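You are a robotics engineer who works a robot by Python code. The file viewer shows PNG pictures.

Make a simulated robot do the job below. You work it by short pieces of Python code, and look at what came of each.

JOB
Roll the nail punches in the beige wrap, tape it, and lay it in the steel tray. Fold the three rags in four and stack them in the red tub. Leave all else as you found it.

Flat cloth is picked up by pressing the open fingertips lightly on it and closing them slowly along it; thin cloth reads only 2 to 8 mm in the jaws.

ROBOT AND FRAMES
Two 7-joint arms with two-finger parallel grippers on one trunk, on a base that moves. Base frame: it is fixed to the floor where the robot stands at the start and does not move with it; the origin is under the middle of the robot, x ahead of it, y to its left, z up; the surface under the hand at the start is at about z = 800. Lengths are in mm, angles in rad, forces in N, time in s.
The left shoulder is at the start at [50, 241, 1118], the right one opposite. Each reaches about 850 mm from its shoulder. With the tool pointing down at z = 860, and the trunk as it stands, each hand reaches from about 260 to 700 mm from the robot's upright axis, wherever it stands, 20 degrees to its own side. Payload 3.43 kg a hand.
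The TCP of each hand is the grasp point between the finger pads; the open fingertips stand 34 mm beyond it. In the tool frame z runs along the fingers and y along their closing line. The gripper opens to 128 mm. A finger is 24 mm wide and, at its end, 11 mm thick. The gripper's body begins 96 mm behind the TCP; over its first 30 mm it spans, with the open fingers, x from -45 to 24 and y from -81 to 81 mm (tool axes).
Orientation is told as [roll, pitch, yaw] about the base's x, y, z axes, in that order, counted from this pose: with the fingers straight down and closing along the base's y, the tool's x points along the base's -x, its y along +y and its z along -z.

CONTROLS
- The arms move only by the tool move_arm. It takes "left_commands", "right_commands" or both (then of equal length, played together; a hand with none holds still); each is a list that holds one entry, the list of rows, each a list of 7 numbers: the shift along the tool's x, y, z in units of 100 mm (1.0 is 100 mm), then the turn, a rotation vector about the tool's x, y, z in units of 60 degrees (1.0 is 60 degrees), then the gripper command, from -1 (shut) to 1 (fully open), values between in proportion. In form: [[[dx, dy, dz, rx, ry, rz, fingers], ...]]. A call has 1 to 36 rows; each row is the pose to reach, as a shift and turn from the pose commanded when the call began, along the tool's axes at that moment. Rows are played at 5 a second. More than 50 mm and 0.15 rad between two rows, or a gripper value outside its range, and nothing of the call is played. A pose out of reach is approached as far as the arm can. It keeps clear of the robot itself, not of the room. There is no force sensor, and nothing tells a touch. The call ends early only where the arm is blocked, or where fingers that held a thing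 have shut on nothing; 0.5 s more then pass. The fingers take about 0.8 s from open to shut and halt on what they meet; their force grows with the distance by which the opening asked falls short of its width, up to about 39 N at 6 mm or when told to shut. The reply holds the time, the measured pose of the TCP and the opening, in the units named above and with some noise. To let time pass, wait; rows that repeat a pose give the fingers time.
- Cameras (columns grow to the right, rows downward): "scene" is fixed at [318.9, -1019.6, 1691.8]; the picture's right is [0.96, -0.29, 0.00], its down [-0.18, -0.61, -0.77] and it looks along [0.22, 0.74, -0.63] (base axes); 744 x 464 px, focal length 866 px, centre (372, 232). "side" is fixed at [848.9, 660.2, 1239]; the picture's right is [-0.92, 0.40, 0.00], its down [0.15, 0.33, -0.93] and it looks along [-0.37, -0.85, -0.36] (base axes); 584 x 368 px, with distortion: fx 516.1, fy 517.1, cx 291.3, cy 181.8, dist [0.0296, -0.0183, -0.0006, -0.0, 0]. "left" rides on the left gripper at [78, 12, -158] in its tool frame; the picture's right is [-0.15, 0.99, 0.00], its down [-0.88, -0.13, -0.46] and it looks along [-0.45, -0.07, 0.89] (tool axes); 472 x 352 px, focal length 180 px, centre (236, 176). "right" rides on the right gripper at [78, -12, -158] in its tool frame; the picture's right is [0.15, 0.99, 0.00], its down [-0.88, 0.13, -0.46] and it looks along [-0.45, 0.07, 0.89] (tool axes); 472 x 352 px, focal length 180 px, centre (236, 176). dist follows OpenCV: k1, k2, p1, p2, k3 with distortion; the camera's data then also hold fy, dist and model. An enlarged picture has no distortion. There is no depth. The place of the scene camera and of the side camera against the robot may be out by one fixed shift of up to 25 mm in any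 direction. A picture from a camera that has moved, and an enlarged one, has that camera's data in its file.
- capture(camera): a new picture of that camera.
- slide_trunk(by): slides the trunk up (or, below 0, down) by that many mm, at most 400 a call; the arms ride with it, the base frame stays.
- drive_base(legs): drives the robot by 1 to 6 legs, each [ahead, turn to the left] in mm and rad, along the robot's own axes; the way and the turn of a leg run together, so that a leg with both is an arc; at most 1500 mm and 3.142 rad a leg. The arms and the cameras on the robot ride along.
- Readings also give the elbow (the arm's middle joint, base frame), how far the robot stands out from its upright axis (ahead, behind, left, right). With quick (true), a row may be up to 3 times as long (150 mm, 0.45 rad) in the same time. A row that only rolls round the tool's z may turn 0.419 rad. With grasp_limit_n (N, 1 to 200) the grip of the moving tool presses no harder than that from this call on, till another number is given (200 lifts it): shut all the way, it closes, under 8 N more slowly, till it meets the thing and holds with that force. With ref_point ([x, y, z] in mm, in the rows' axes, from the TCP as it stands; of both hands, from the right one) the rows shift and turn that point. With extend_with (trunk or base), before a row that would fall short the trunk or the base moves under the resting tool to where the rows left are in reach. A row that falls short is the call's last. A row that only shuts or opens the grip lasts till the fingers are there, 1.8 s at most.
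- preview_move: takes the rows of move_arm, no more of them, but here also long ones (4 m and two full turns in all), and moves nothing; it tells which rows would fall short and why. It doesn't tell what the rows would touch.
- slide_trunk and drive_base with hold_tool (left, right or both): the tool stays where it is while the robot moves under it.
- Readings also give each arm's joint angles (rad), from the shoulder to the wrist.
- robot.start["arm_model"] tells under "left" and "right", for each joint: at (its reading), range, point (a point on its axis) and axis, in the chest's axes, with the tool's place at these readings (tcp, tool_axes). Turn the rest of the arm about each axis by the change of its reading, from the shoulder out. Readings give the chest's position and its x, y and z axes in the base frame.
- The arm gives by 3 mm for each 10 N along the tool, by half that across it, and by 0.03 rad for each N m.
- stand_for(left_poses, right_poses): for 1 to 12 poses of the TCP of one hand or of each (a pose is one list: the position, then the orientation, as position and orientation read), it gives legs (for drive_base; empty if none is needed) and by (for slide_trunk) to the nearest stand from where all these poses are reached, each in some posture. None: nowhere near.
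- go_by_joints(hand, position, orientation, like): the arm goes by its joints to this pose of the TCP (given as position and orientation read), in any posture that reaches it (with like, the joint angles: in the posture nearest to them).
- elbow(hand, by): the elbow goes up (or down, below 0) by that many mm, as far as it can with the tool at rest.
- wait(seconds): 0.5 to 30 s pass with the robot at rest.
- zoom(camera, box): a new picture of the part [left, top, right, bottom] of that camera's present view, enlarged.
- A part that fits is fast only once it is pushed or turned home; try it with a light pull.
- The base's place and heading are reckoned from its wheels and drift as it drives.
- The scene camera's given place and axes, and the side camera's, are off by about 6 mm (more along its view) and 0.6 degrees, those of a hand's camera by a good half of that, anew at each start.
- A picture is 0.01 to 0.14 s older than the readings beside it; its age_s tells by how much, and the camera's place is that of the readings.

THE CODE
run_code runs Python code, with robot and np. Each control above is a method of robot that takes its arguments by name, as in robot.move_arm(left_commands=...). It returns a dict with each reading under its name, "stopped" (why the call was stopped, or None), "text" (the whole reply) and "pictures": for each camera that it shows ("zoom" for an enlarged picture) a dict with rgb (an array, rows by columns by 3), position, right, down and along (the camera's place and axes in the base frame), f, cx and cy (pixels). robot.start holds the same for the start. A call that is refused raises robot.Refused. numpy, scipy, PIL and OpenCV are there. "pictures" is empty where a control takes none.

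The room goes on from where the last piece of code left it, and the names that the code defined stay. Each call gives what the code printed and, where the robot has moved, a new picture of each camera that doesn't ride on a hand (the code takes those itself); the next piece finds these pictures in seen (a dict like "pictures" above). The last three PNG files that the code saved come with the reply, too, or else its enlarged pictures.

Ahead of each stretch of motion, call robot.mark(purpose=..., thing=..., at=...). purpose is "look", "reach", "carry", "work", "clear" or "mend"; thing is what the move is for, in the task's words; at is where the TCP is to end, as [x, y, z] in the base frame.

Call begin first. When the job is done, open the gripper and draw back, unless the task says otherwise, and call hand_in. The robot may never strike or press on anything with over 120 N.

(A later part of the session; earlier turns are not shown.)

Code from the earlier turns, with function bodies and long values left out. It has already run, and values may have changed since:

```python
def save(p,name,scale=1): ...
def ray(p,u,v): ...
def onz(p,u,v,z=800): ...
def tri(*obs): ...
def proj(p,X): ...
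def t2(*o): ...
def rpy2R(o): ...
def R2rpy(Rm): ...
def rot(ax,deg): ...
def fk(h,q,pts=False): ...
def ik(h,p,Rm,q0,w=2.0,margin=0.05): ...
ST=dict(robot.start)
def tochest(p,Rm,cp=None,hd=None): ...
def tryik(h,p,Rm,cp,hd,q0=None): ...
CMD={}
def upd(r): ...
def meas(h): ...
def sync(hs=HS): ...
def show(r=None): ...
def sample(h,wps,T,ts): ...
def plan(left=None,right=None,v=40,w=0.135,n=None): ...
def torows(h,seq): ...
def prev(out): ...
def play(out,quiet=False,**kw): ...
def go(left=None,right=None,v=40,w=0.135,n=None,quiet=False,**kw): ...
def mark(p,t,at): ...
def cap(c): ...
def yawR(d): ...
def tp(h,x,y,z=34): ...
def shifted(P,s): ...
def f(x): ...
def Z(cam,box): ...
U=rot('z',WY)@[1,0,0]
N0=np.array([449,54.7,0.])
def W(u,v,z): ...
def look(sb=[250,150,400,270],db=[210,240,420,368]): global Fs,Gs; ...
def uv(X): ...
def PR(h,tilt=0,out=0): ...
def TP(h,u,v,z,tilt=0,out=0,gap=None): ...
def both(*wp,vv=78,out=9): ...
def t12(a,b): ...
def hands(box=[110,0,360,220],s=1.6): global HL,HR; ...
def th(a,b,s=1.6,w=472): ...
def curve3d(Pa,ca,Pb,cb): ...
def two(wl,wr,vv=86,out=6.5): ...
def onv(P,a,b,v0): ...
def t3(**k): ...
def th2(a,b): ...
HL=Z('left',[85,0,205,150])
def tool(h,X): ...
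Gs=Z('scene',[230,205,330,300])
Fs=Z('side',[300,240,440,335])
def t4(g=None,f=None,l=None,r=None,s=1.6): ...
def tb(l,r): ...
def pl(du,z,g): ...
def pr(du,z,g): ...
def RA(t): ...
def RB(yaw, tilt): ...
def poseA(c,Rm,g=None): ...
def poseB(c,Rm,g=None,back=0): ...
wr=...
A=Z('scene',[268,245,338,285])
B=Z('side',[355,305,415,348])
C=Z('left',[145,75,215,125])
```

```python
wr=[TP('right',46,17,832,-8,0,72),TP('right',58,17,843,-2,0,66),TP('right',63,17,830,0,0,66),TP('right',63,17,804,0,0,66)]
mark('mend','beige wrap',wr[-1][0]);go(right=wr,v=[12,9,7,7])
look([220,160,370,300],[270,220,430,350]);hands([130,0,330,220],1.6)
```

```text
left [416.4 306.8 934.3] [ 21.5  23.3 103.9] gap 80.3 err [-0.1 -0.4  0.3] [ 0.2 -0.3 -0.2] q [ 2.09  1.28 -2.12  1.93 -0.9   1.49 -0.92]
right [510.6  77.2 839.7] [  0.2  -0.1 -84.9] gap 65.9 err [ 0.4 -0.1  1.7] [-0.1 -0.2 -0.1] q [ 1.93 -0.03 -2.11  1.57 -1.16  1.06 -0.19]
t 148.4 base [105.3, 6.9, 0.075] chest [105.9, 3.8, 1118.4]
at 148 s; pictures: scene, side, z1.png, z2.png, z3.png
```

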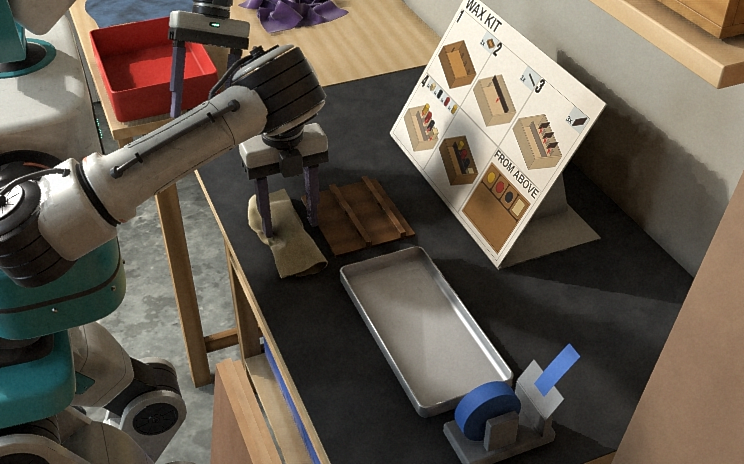

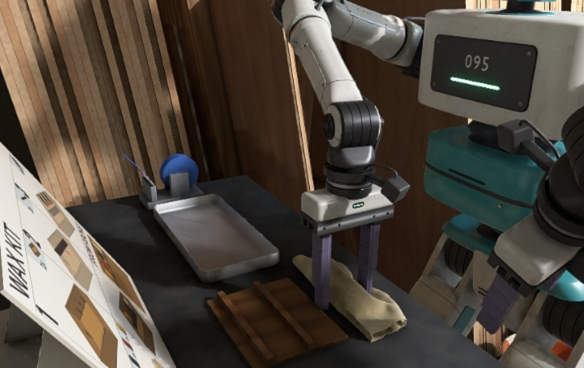

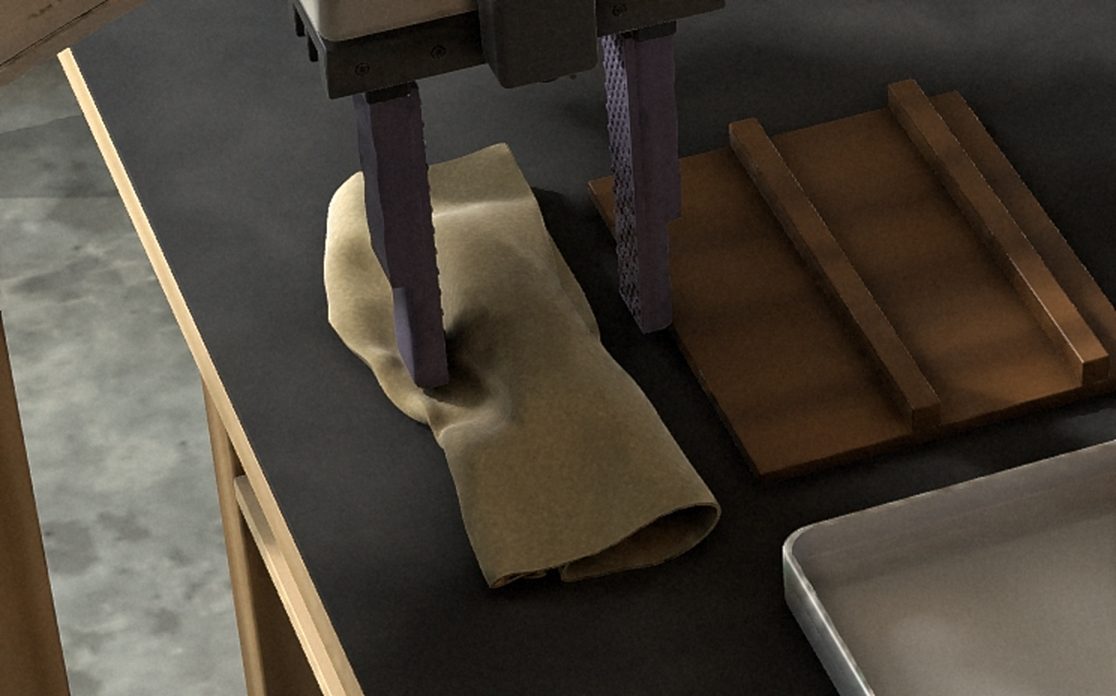

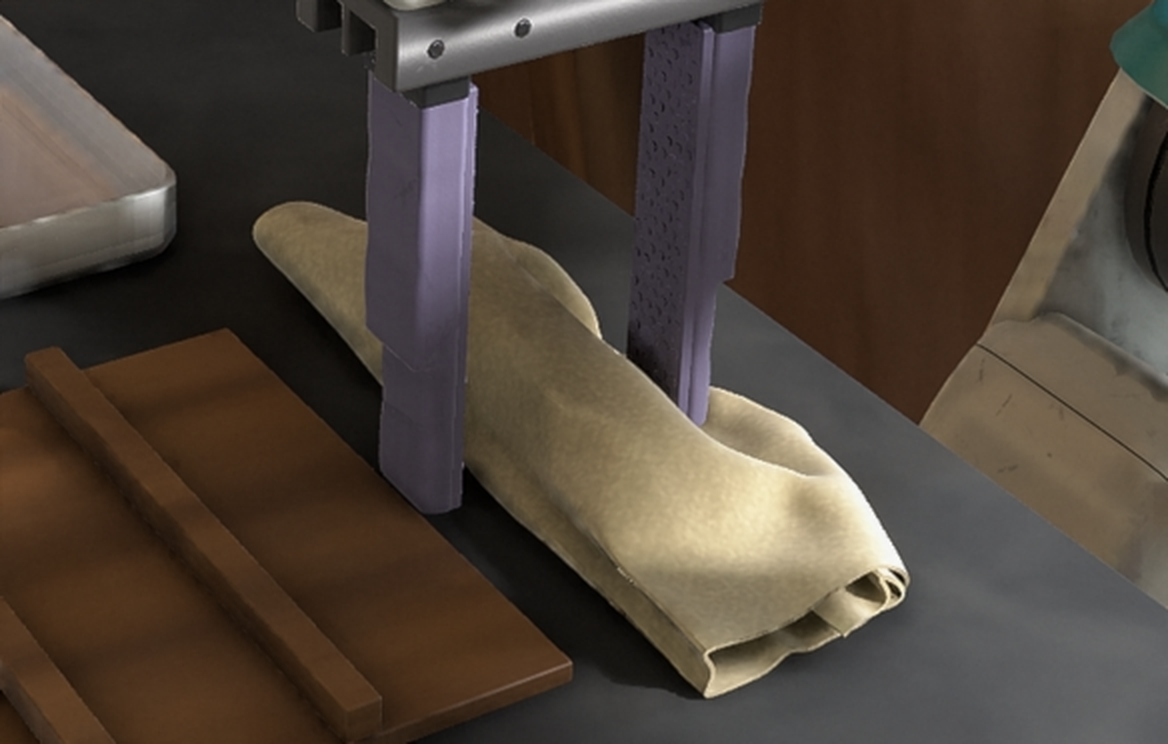

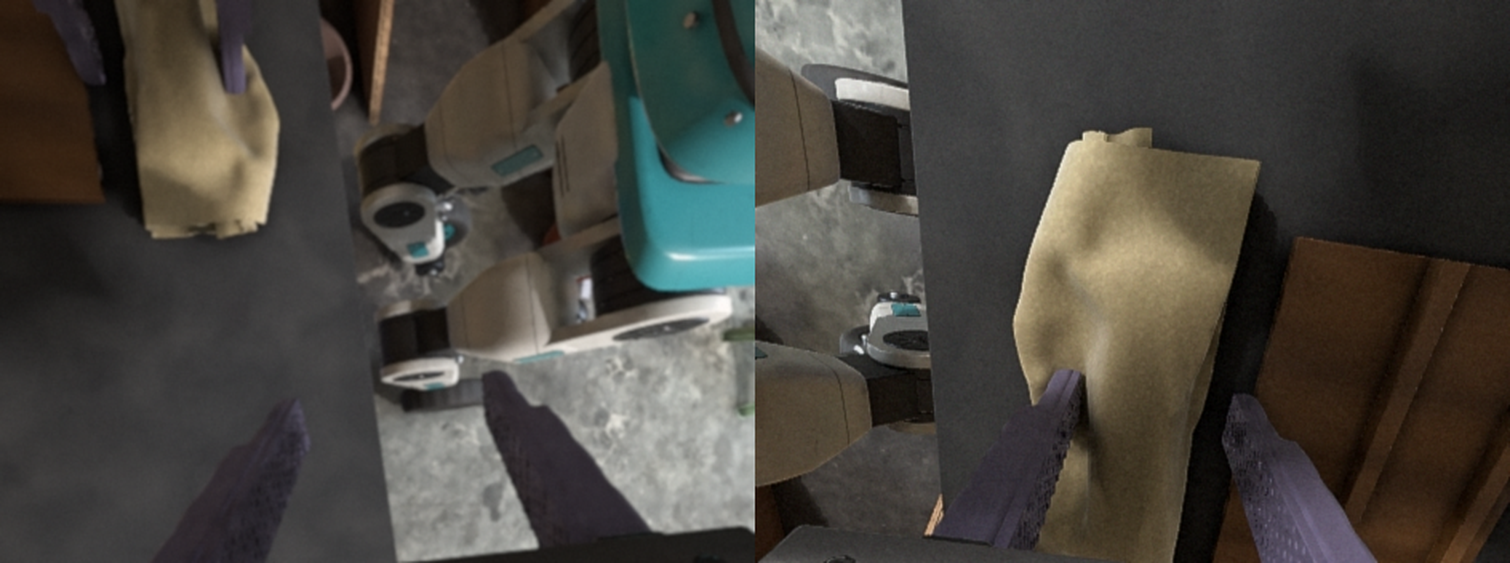

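```python
wr=[TP('right',61,17,805.5,0,0,56),TP('right',59,17,803.8,0,0,46),TP('right',58,17,803.8,0,0,0),TP('right',58,17,803.8,0,0,0)]
go(right=wr,v=5,n=[2,2,1,1],grasp_limit_n=20)
look([220,160,370,300],[270,220,430,350]);hands([130,0,330,220],1.6)
```

```text
left [416.7 307.  933.9] [ 21.5  23.3 103.9] gap 80.3 err [ 0.2 -0.2 -0.1] [ 0.2 -0.3 -0.2] q [ 2.09  1.28 -2.12  1.93 -0.9   1.49 -0.92]
right [505.2  76.9 838.1] [  0.    0.1 -84.9] gap 28.8 err [-0.   0.   0.3] [ 0.1  0.  -0.1] q [ 1.93 -0.03 -2.11  1.6  -1.17  1.04 -0.17]
t 150.6 base [105.3, 7.0, 0.075] chest [106.3, 3.9, 1118.3]
at 151 s; pictures: scene, side, z1.png, z2.png, z3.png
```

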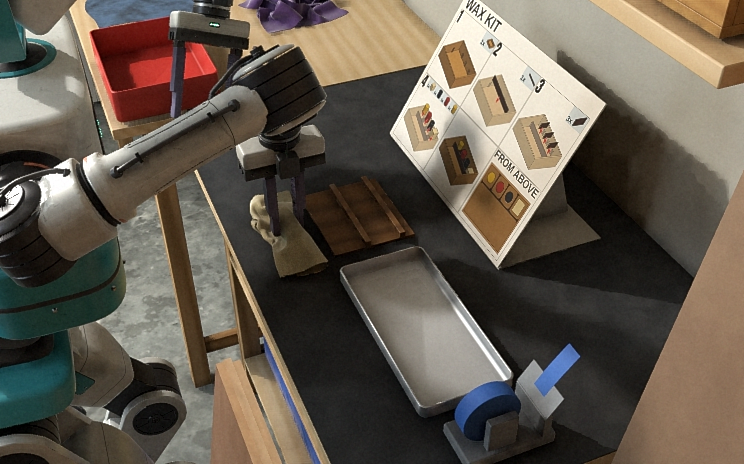

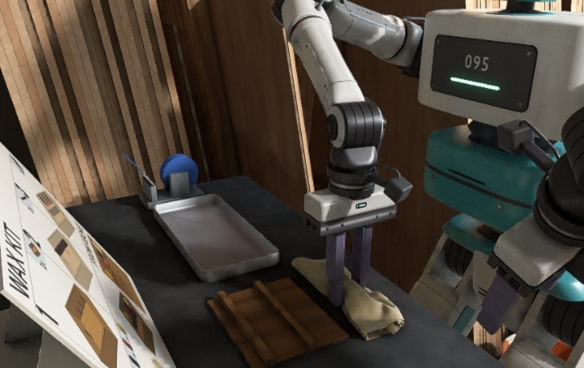

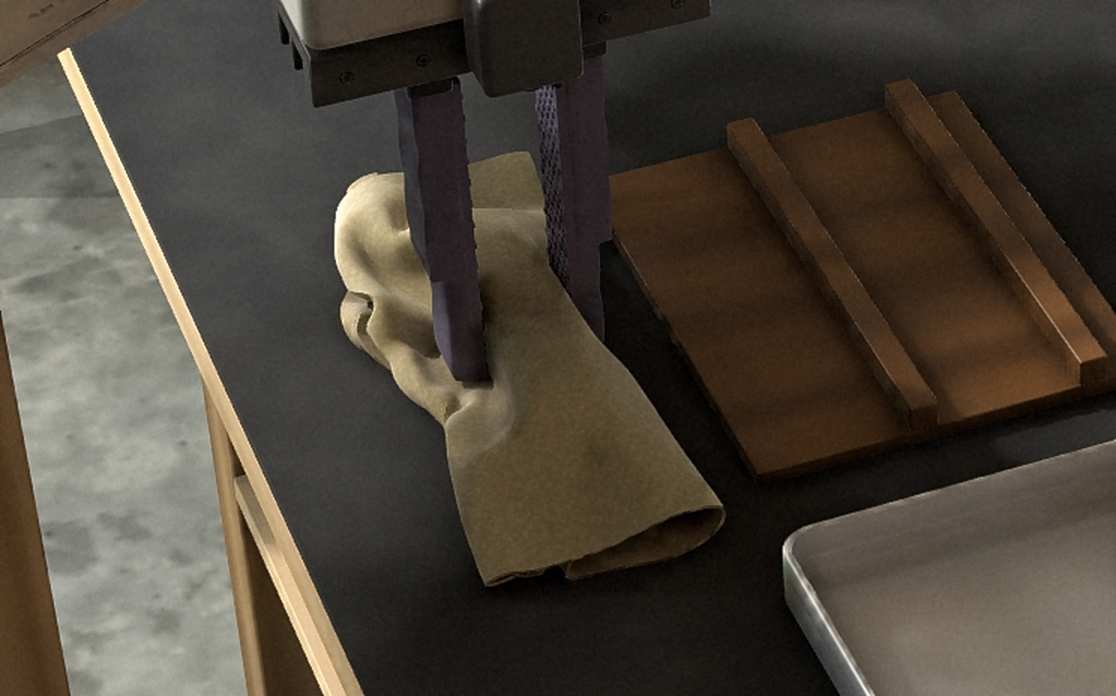

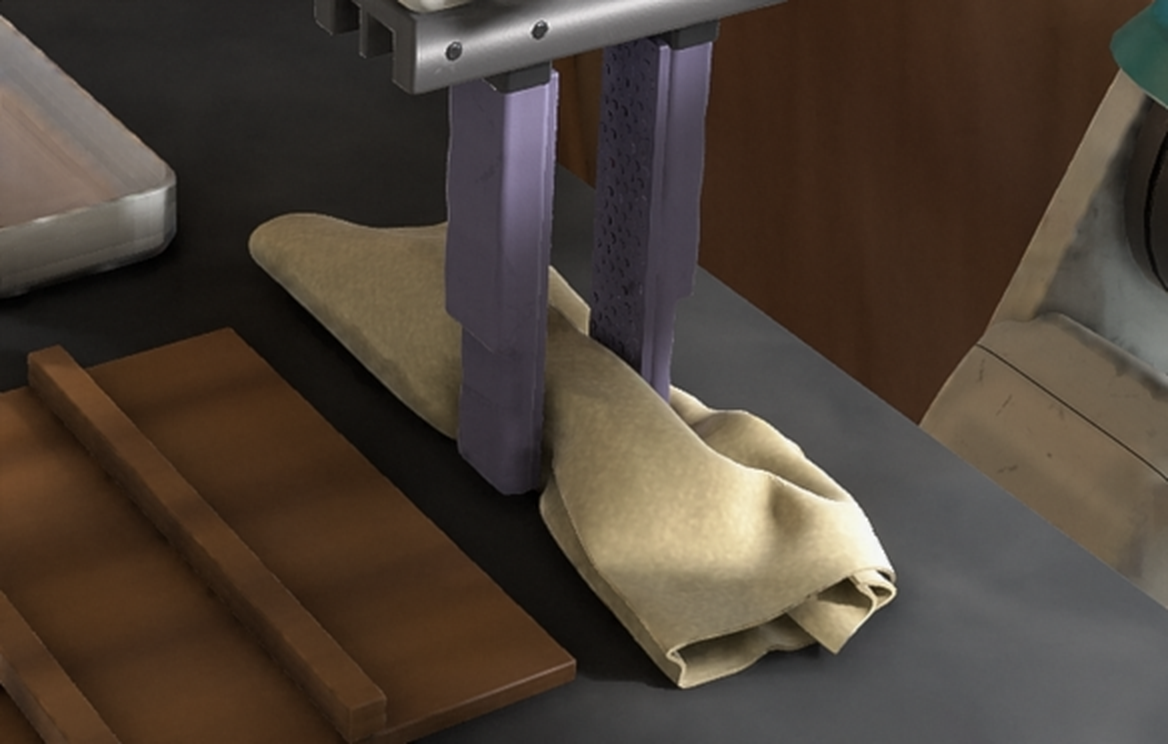

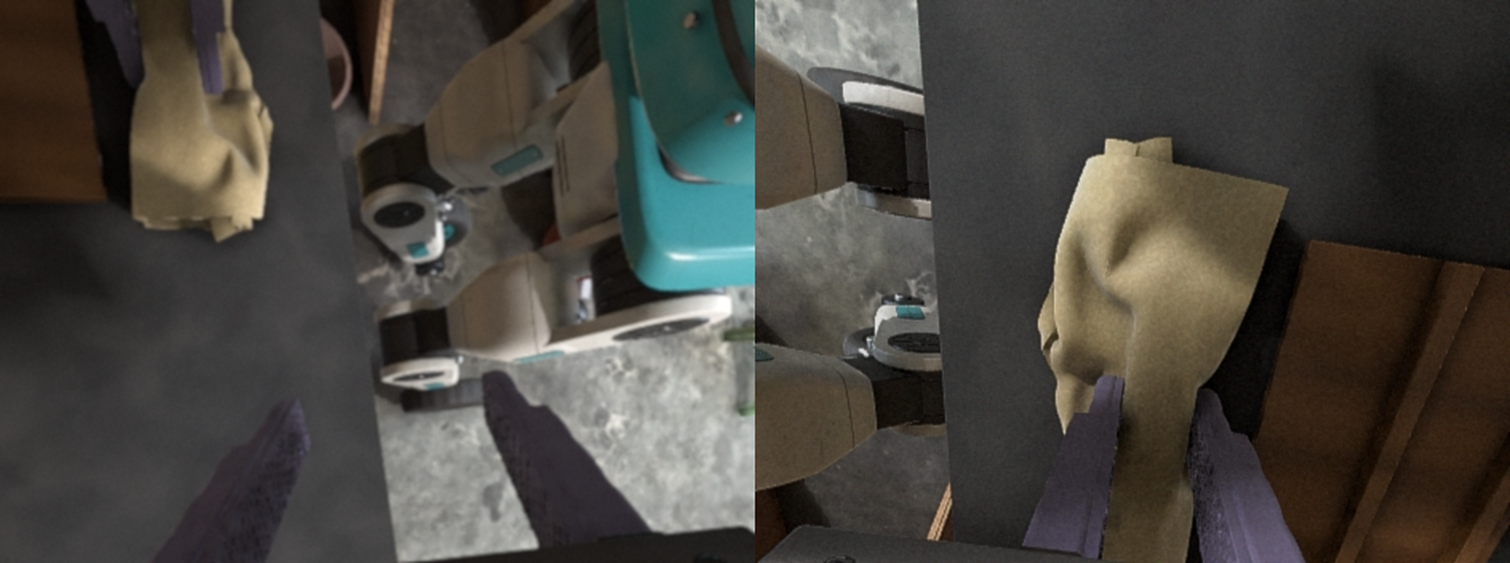

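```python
wr=[TP('right',58,17,818,0,0,0),TP('right',54,17,875,0,0,0)]
mark('work','beige wrap',wr[-1][0]);go(right=wr,v=[8,16])
look([220,150,370,290],[280,200,440,350]);hands([130,0,330,220],1.6)
```

```text
left [416.9 307.  933.8] [ 21.6  23.3 103.9] gap 80.3 err [ 0.4 -0.2 -0.2] [ 0.1 -0.2 -0.3] q [ 2.09  1.28 -2.12  1.93 -0.9   1.49 -0.92]
right [501.8  76.  908.9] [  0.    0.1 -84.9] gap 28.8 err [ 0.6 -0.5 -0.1] [ 0.1  0.  -0.1] q [ 2.04  0.03 -2.    1.62 -1.08  1.18 -0.2 ]
t 152.2 base [105.3, 7.0, 0.075] chest [106.5, 4.0, 1118.2]
at 153 s; pictures: scene, side, z1.png, z2.png, z3.png
```

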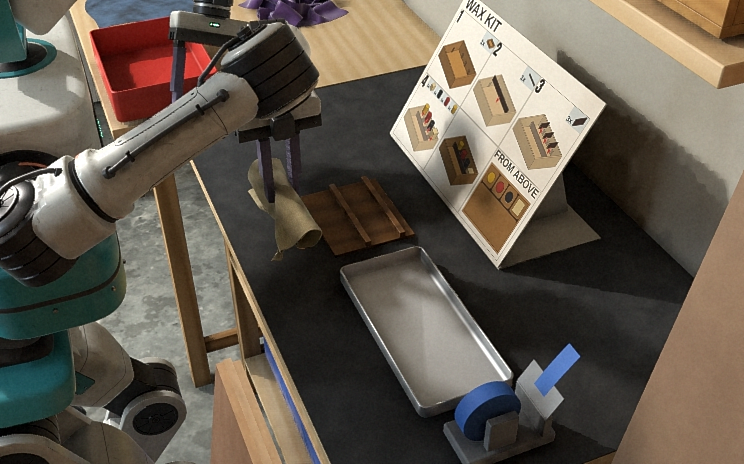

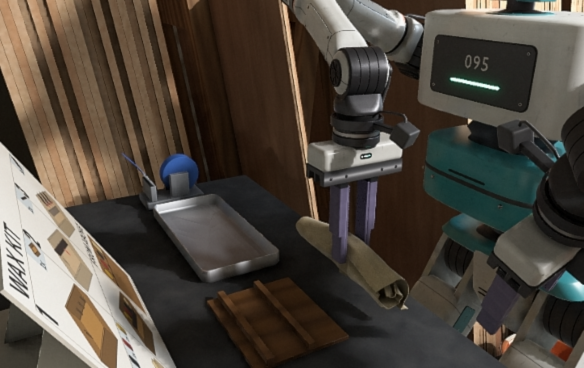

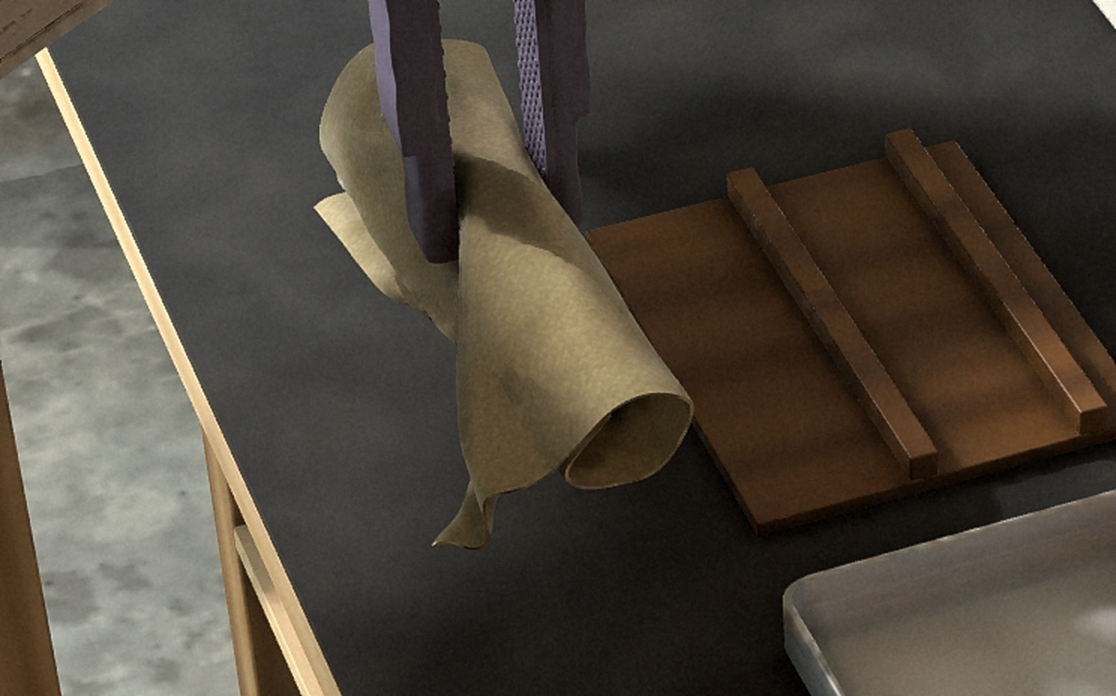

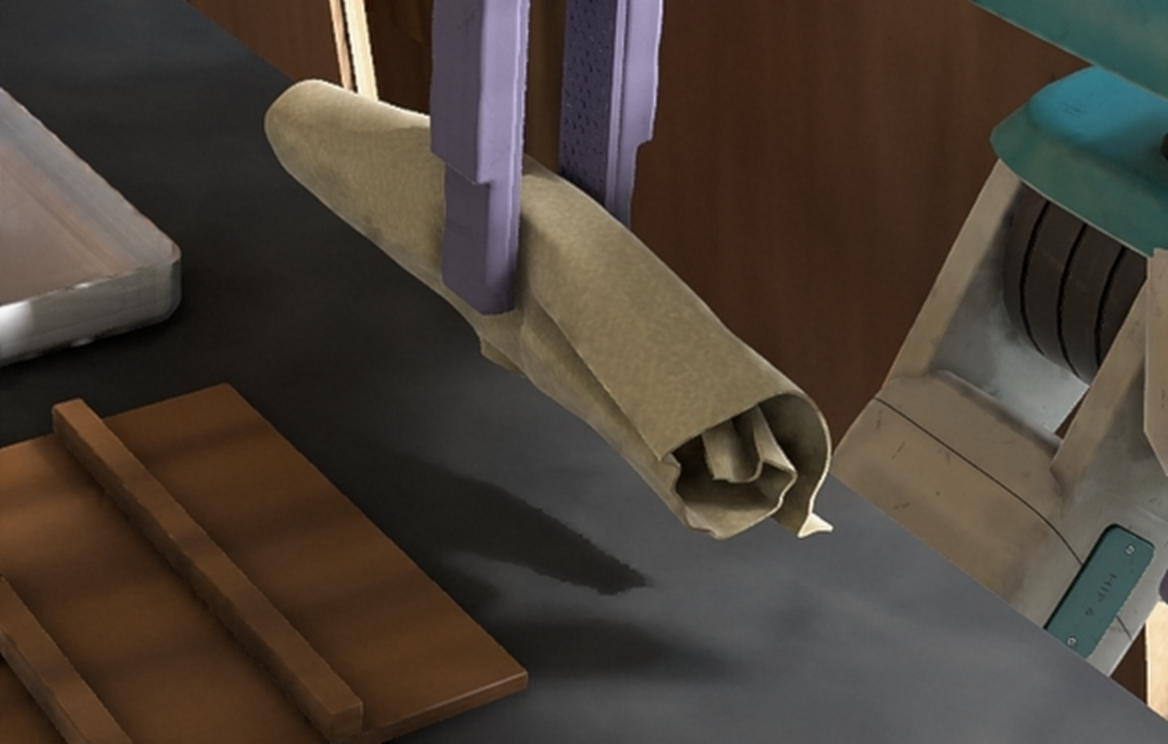

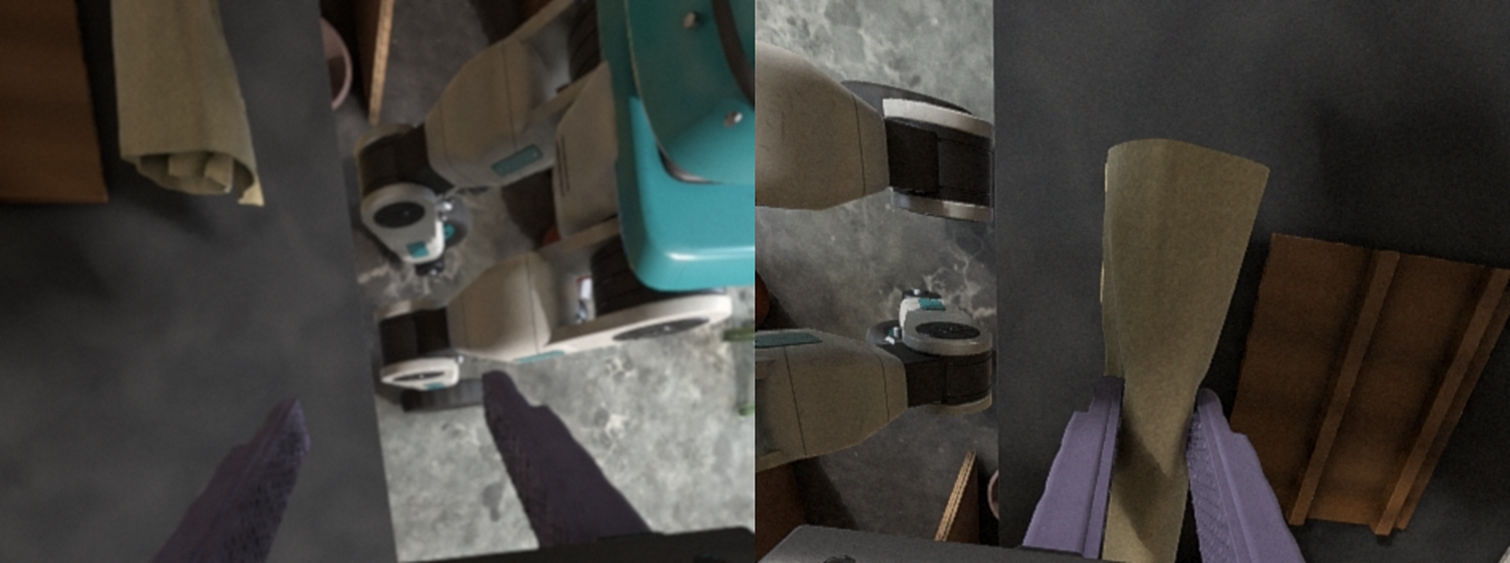

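```python
for x,y in [(300,185),(380,245),(450,302),(482,338),(540,388),(600,440),(660,500)]:
    o,d=ray(Fs,x/2,y/2);s=(64-(o-N0)@U)/(d@U);print(uv(o+s*d))
print()
for x,y in [(380,102),(430,116),(550,170),(630,232),(720,325)]:
    o,d=ray(Fs,x/2,y/2);s=(45-(o-N0)@U)/(d@U);print(uv(o+s*d))
print('L tail corner',t4(f=(831,530),l=(262,204),g=(314,207)))
print('L bottom',t4(f=(725,538),l=(205,193)))
print('R tail corner',onv(Gs,432/1.5,545/1.5,-85),'R bottom',onv(Gs,600/1.5,488/1.5,-92),'R top',onv(Gs,660/1.5,392/1.5,-98))
o,d=ray(Fs,485/2,355/2);print([uv(o+d*(uu-(o-N0)@U)/(d@U)) for uu in (30,40,50)])
```

```text
[  64.  -104.9  853.1]
[ 64.  -53.9 854.7]
[ 64.  -13.1 854.4]
[ 64.    4.7 850.9]
[ 64.   35.1 849.9]
[ 64.   64.6 848.8]
[ 64.   92.6 845.3]

[ 45.  -85.8 887.6]
[ 45.  -55.8 895.1]
[ 45.    9.2 904.9]
[ 45.   48.5 902.7]
[ 45.   89.8 893.6]
L tail corner (array([ 16.7, 109.5, 829.2]), array([1.3, 0.8, 1.8]))
L bottom (array([ 48.9, 105.1, 834.4]), array([1.5, 1.5]))
R tail corner [-3.000e-01 -8.500e+01  8.383e+02] R bottom [ 52.2 -92.  850.1] R top [ 71.3 -98.  886.9]
[array([ 30. , -41.7, 810.7]), array([ 40. , -27.5, 821.1]), array([ 50. , -13.3, 831.5])]
at 153 s; pictures: none, as the robot has not moved
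```

```python
HC=W(45,25,965);dA=10;cB=HC-39*U;dB=12.8
wr=[poseA(W(50,20,925),RA((.5,.4)),0),poseA(HC,RA((1,1)),0)]
wl=[(W(-25,225,965),RB(45,50),90),poseB(cB,RB(90,90),90,100)]
out=plan(left=wl,right=wr,v=25,w=0.11)
r=robot.preview_move(**{h+'_commands':[torows(h,s)] for h,s in out.items()});print(len(out['left']),r['text'][:900])
if 'every row' in r['text']:
    mark('work','beige wrap',wr[-1][0]);play(out);print(ST['right_elbow'],ST['left_elbow'])
    look([170,60,370,260],[260,140,460,320]);hands([110,40,360,260],1.6)
```

```text
20 every row is in reach
left [401.7 189.3 964.3] [ 8.990e+01  1.000e-01 -1.546e+02] gap 90.4 err [ 0.6 -0.5 -0.7] [ 0.1 -0.1  0.2] q [ 1.53  1.72 -2.2   2.35  0.23  0.63 -0.85]
right [494.6  59.7 964.4] [-9.000e+01  1.000e-01 -1.749e+02] gap 28.8 err [ 0.9 -0.1 -0.6] [ 0.  -0.1 -0.1] q [ 1.1   0.87 -1.51  1.94 -0.09  0.51 -0.34]
t 158.3 base [105.3, 7.0, 0.075] chest [106.6, 4.1, 1117.8]
[385.0, -440.0, 1021.0] [83.0, 554.0, 1107.0]
at 159 s; pictures: scene, side, z1.png, z2.png, z3.png
```

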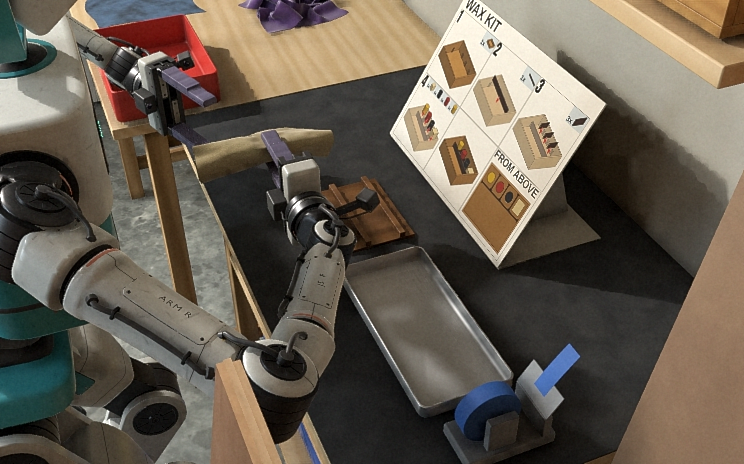

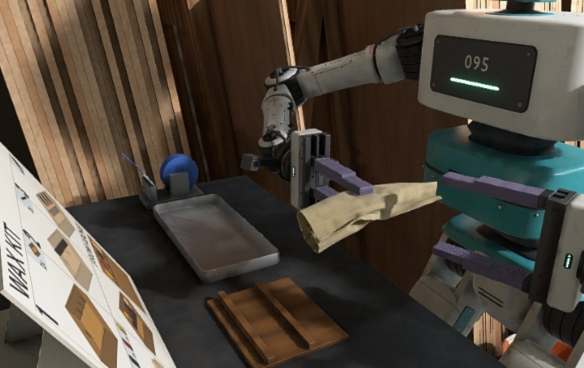

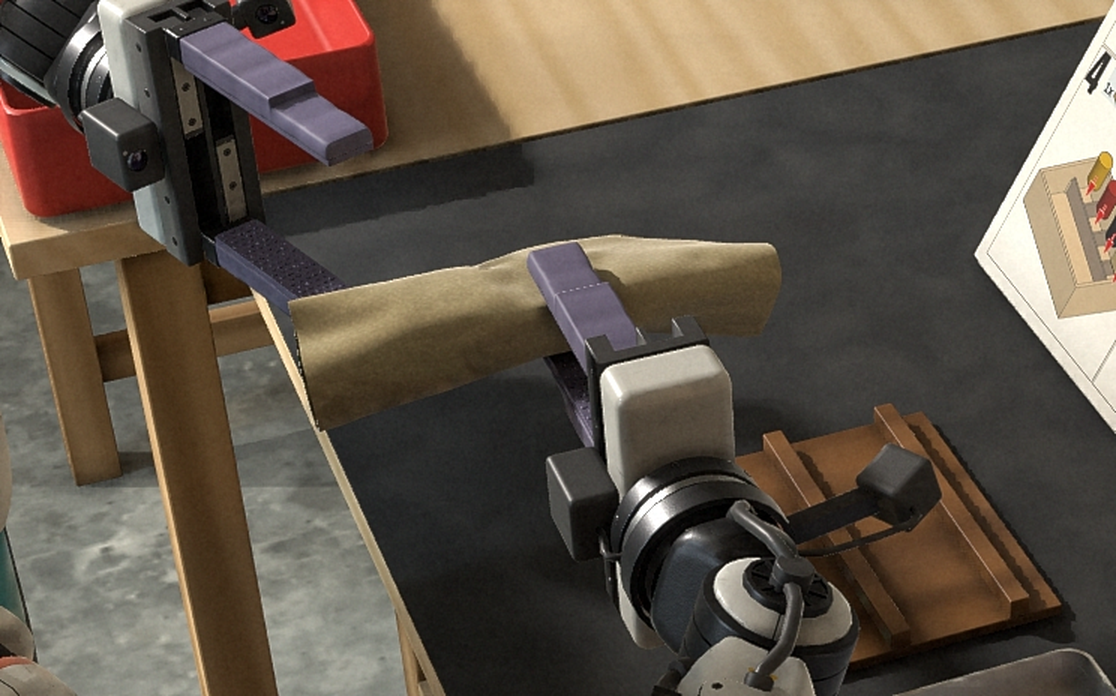

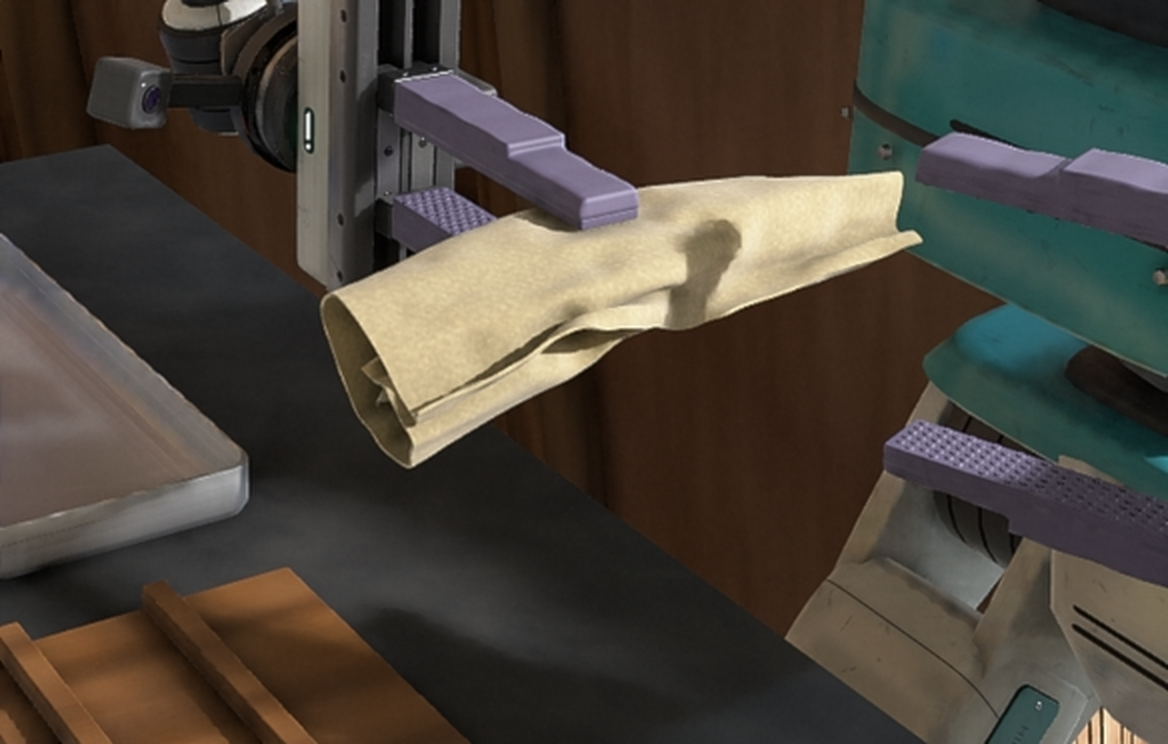

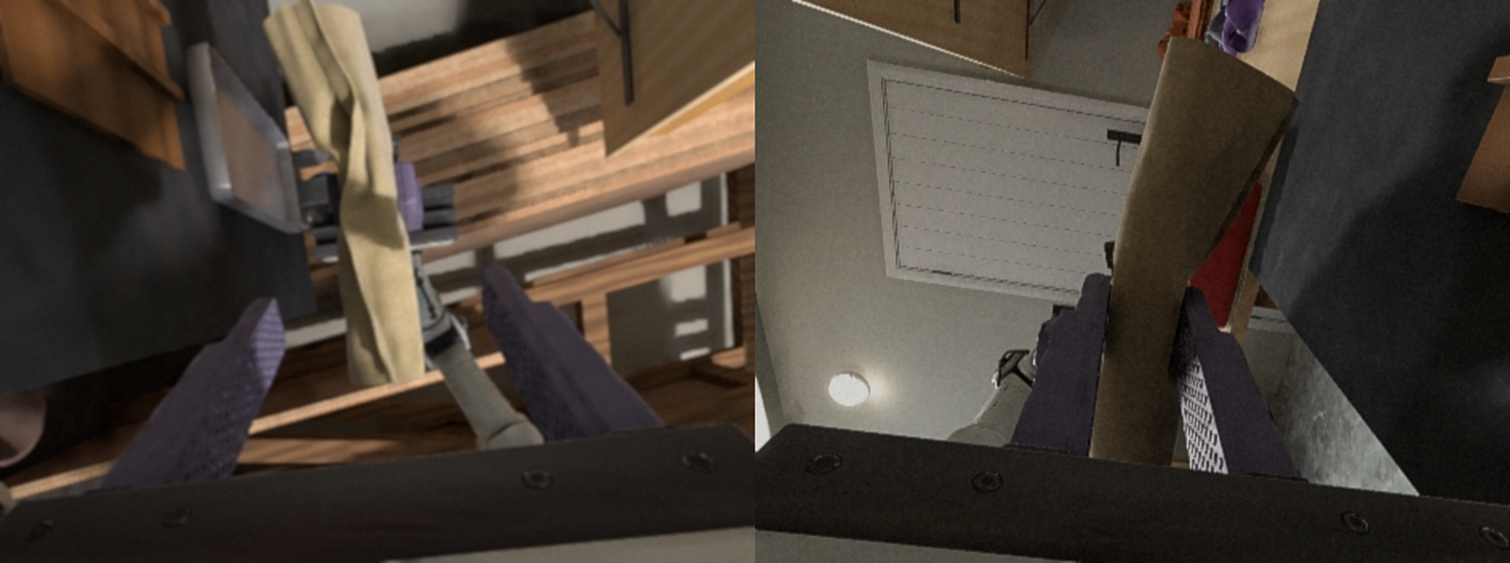

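```python
B=Z('left',[185,30,285,200]);save(B,'a.png',2.2)
D=Z('side',[290,170,450,260]);save(D,'b.png',2)
ca=np.array([(412,412),(480,382),(540,345),(600,330),(665,330),(720,318),(790,290),(860,265),(920,240)])/2
cb=np.array([(305,0),(315,50),(335,95),(350,110),(340,160),(340,220),(352,270),(362,310),(378,345),(392,375)])/1.6
curve3d(Fs,ca,HL,cb)
for px in [(430,272),(480,265)]:
    o,d=ray(Gs,px[0]/1.5,px[1]/1.5);print([uv(o+d*(zz-o[2])/d[2]) for zz in (965,975,980)])
for px in [(450,388),(500,368)]:
    o,d=ray(Gs,px[0]/1.5,px[1]/1.5);print([uv(o+d*(zz-o[2])/d[2]) for zz in (950,955,960)])
```

```text
[137.3  60.1 943.9] [1.2, 1.2]
[112.   59.5 946.5] [0.0, 0.0]
[ 88.9  58.8 953.6] [0.1, 0.1]
[ 71.7  67.  958.4] [0.0, 0.0]
[ 40.1  60.9 948.8] [0.0, 0.0]
[ 16.3  60.1 947.3] [0.0, 0.0]
[-15.4  58.4 950.1] [0.0, 0.0]
[-40.4  64.6 956.5] [0.0, 0.0]
[-61.2  70.6 963.6] [0.3, 0.3]
[array([ -2.9,  69.9, 965. ]), array([ -5.9,  54.6, 975. ]), array([ -7.4,  47. , 980. ])]
[array([ 19.4,  67.1, 965. ]), array([ 16.1,  51.9, 975. ]), array([ 14.4,  44.2, 980. ])]
[array([-1.4e+01,  5.0e-01,  9.5e+02]), array([-15.4,  -6.5, 955. ]), array([-16.8, -13.6, 960. ])]
[array([ 10.3,   7. , 950. ]), array([ 8.70e+00, -1.00e-01,  9.55e+02]), array([  7.1,  -7.1, 960. ])]
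at 159 s; pictures: a.png, b.png
```

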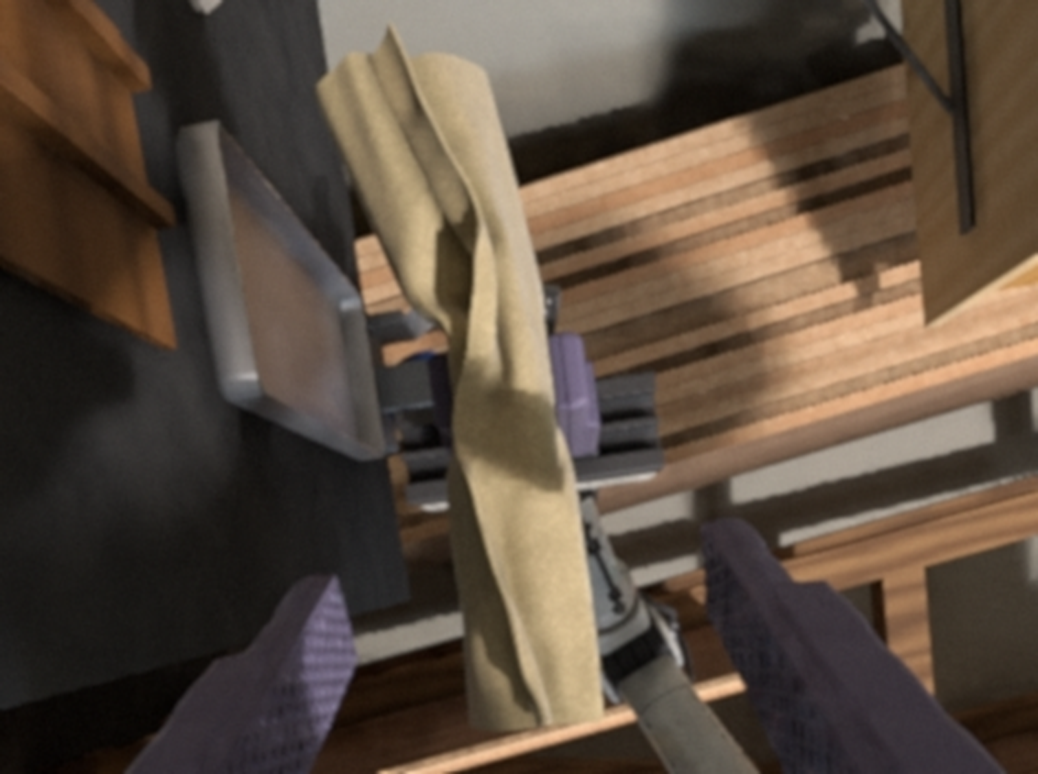

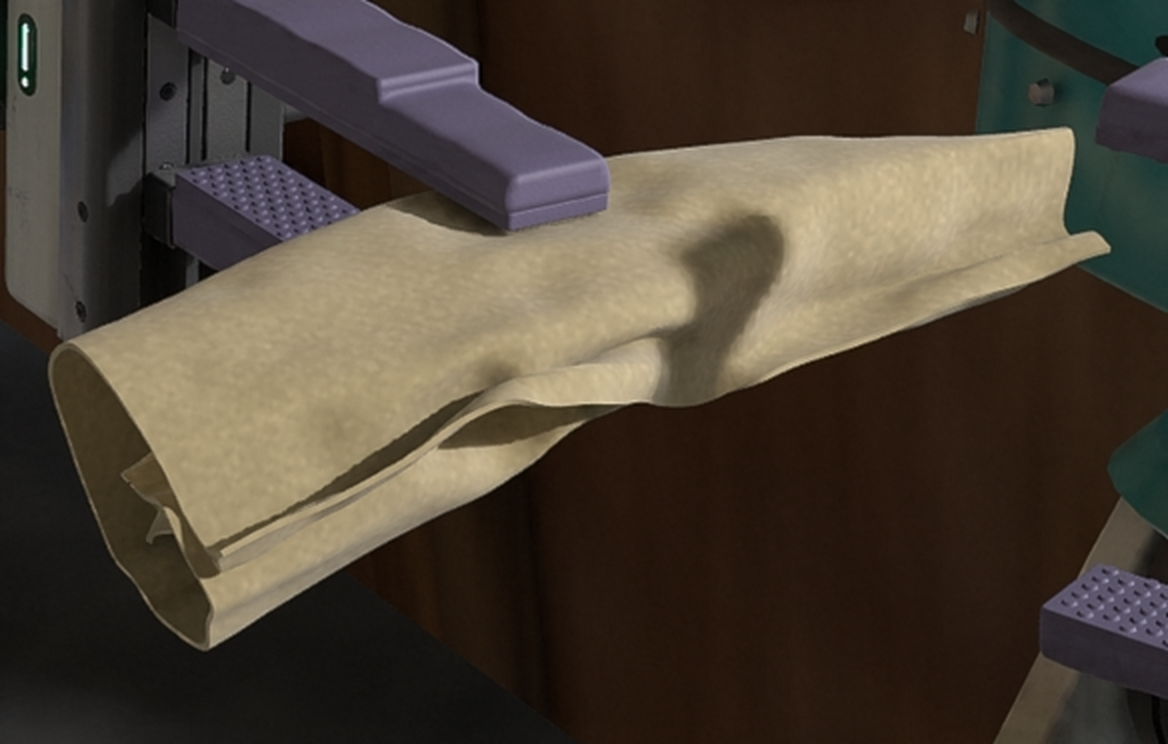

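```python
cB=HC-39*U+[0,0,-0.3]
wl=[poseB(cB,RB(90,90),66,40),poseB(cB,RB(90,90),60,0)]
mark('work','beige wrap',wl[-1][0]);go(left=wl,v=[22,12])
look([200,80,340,220],[290,160,470,280]);hands([110,40,360,260],1.6)
```

```text
left [443.6  98.9 964.3] [ 9.010e+01  1.000e-01 -1.546e+02] gap 61.2 err [-0.1 -0.4 -0.4] [-0.1 -0.2  0.2] q [ 1.35  1.32 -2.01  2.39  0.98  0.39 -1.53]
right [494.1  59.7 964.3] [ -89.9    0.2 -174.8] gap 28.8 err [ 0.4 -0.1 -0.7] [-0.1 -0.2 -0. ] q [ 1.11  0.87 -1.51  1.94 -0.09  0.51 -0.34]
t 160.5 base [105.3, 7.0, 0.075] chest [106.5, 4.0, 1115.6]
at 160 s; pictures: scene, side, z1.png, z2.png, z3.png
```

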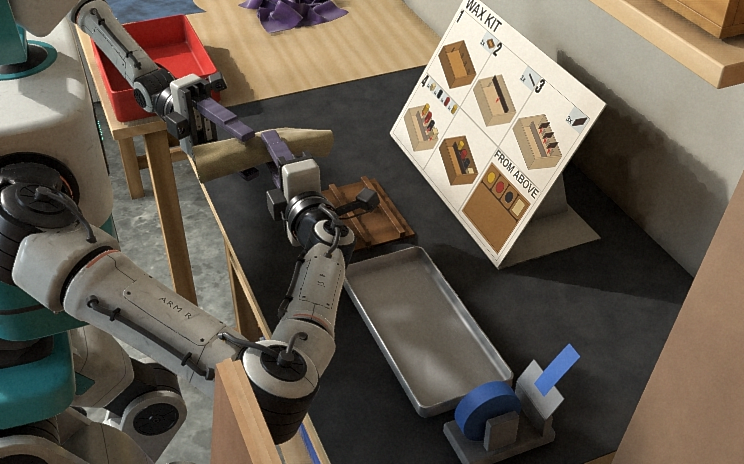

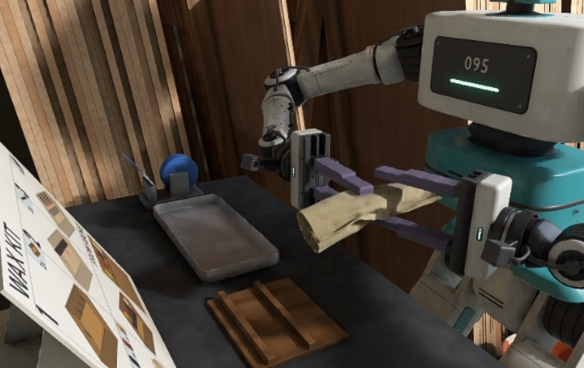

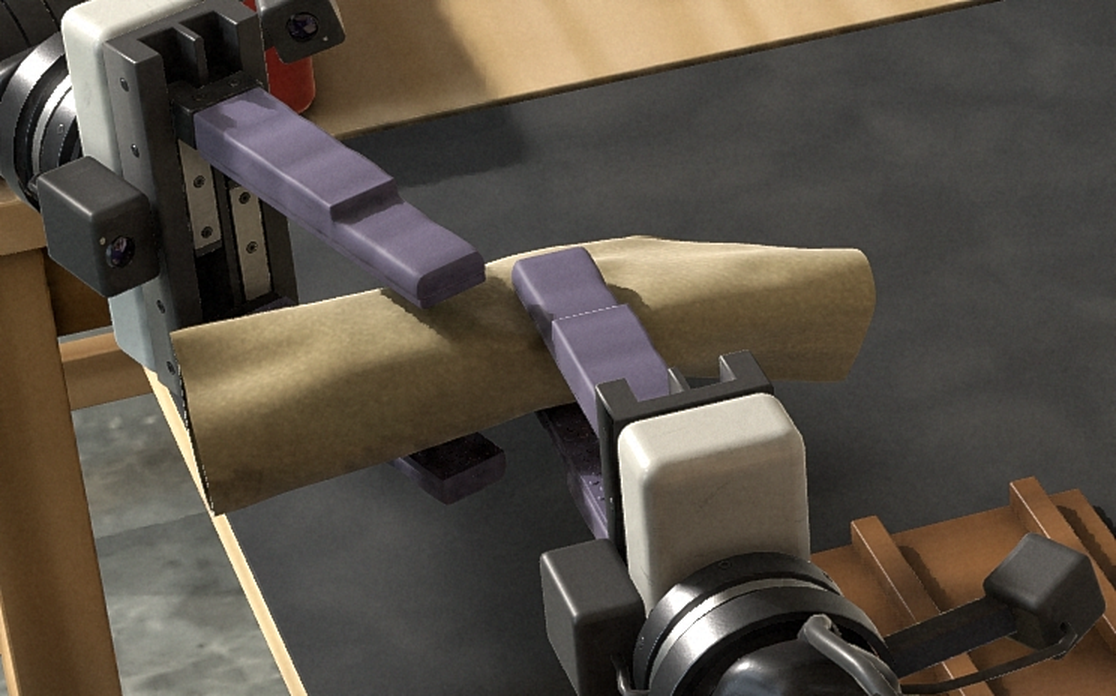

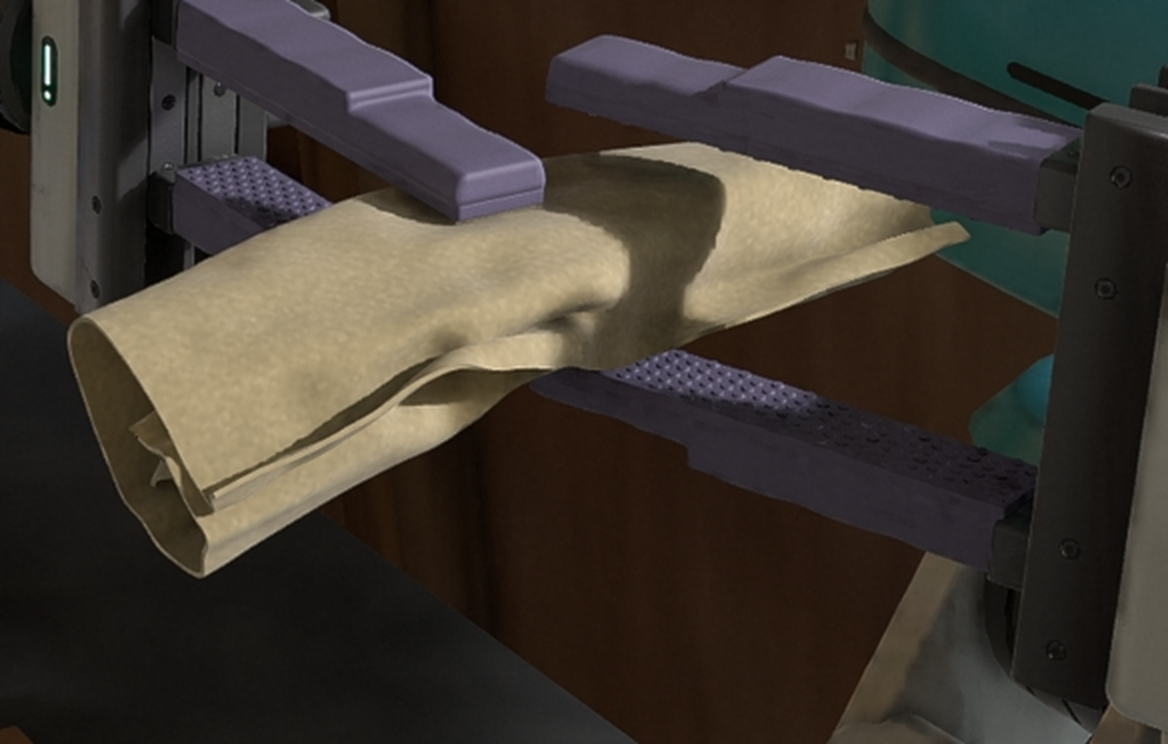

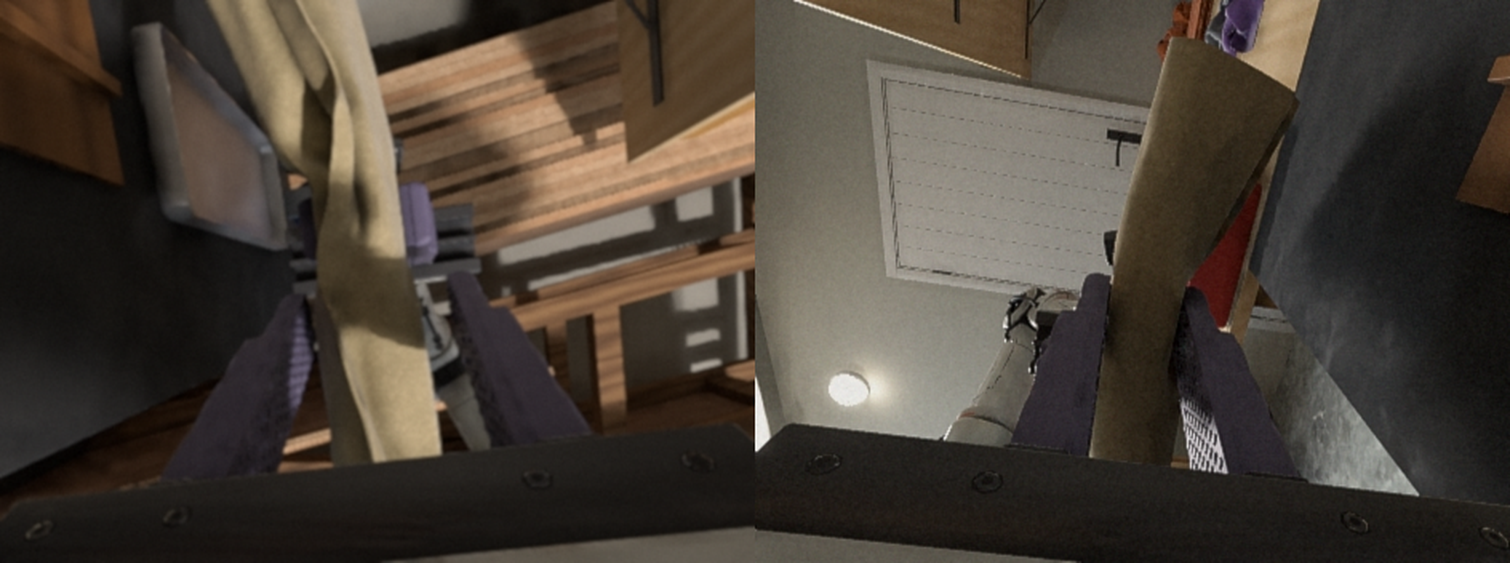

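```python
p,Rm=CMD['left']
go(left=[(p,Rm,0),(p,Rm,0)],grasp_limit_n=28)
look([200,80,340,220],[290,160,470,280]);hands([110,40,360,260],1.6)
```

```text
left [444.1  99.1 964.4] [  89.9    0.  -154.6] gap 28.4 err [ 0.4 -0.2 -0.3] [0.1 0.  0.2] q [ 1.36  1.32 -2.01  2.39  0.98  0.38 -1.52]
right [494.2  59.8 964.7] [-8.990e+01  1.000e-01 -1.748e+02] gap 28.8 err [ 0.5  0.  -0.3] [-0.1 -0.1 -0. ] q [ 1.11  0.87 -1.51  1.94 -0.09  0.51 -0.34]
t 162.6 base [105.3, 7.0, 0.075] chest [106.5, 4.0, 1115.6]
at 163 s; pictures: scene, side, z1.png, z2.png, z3.png
```

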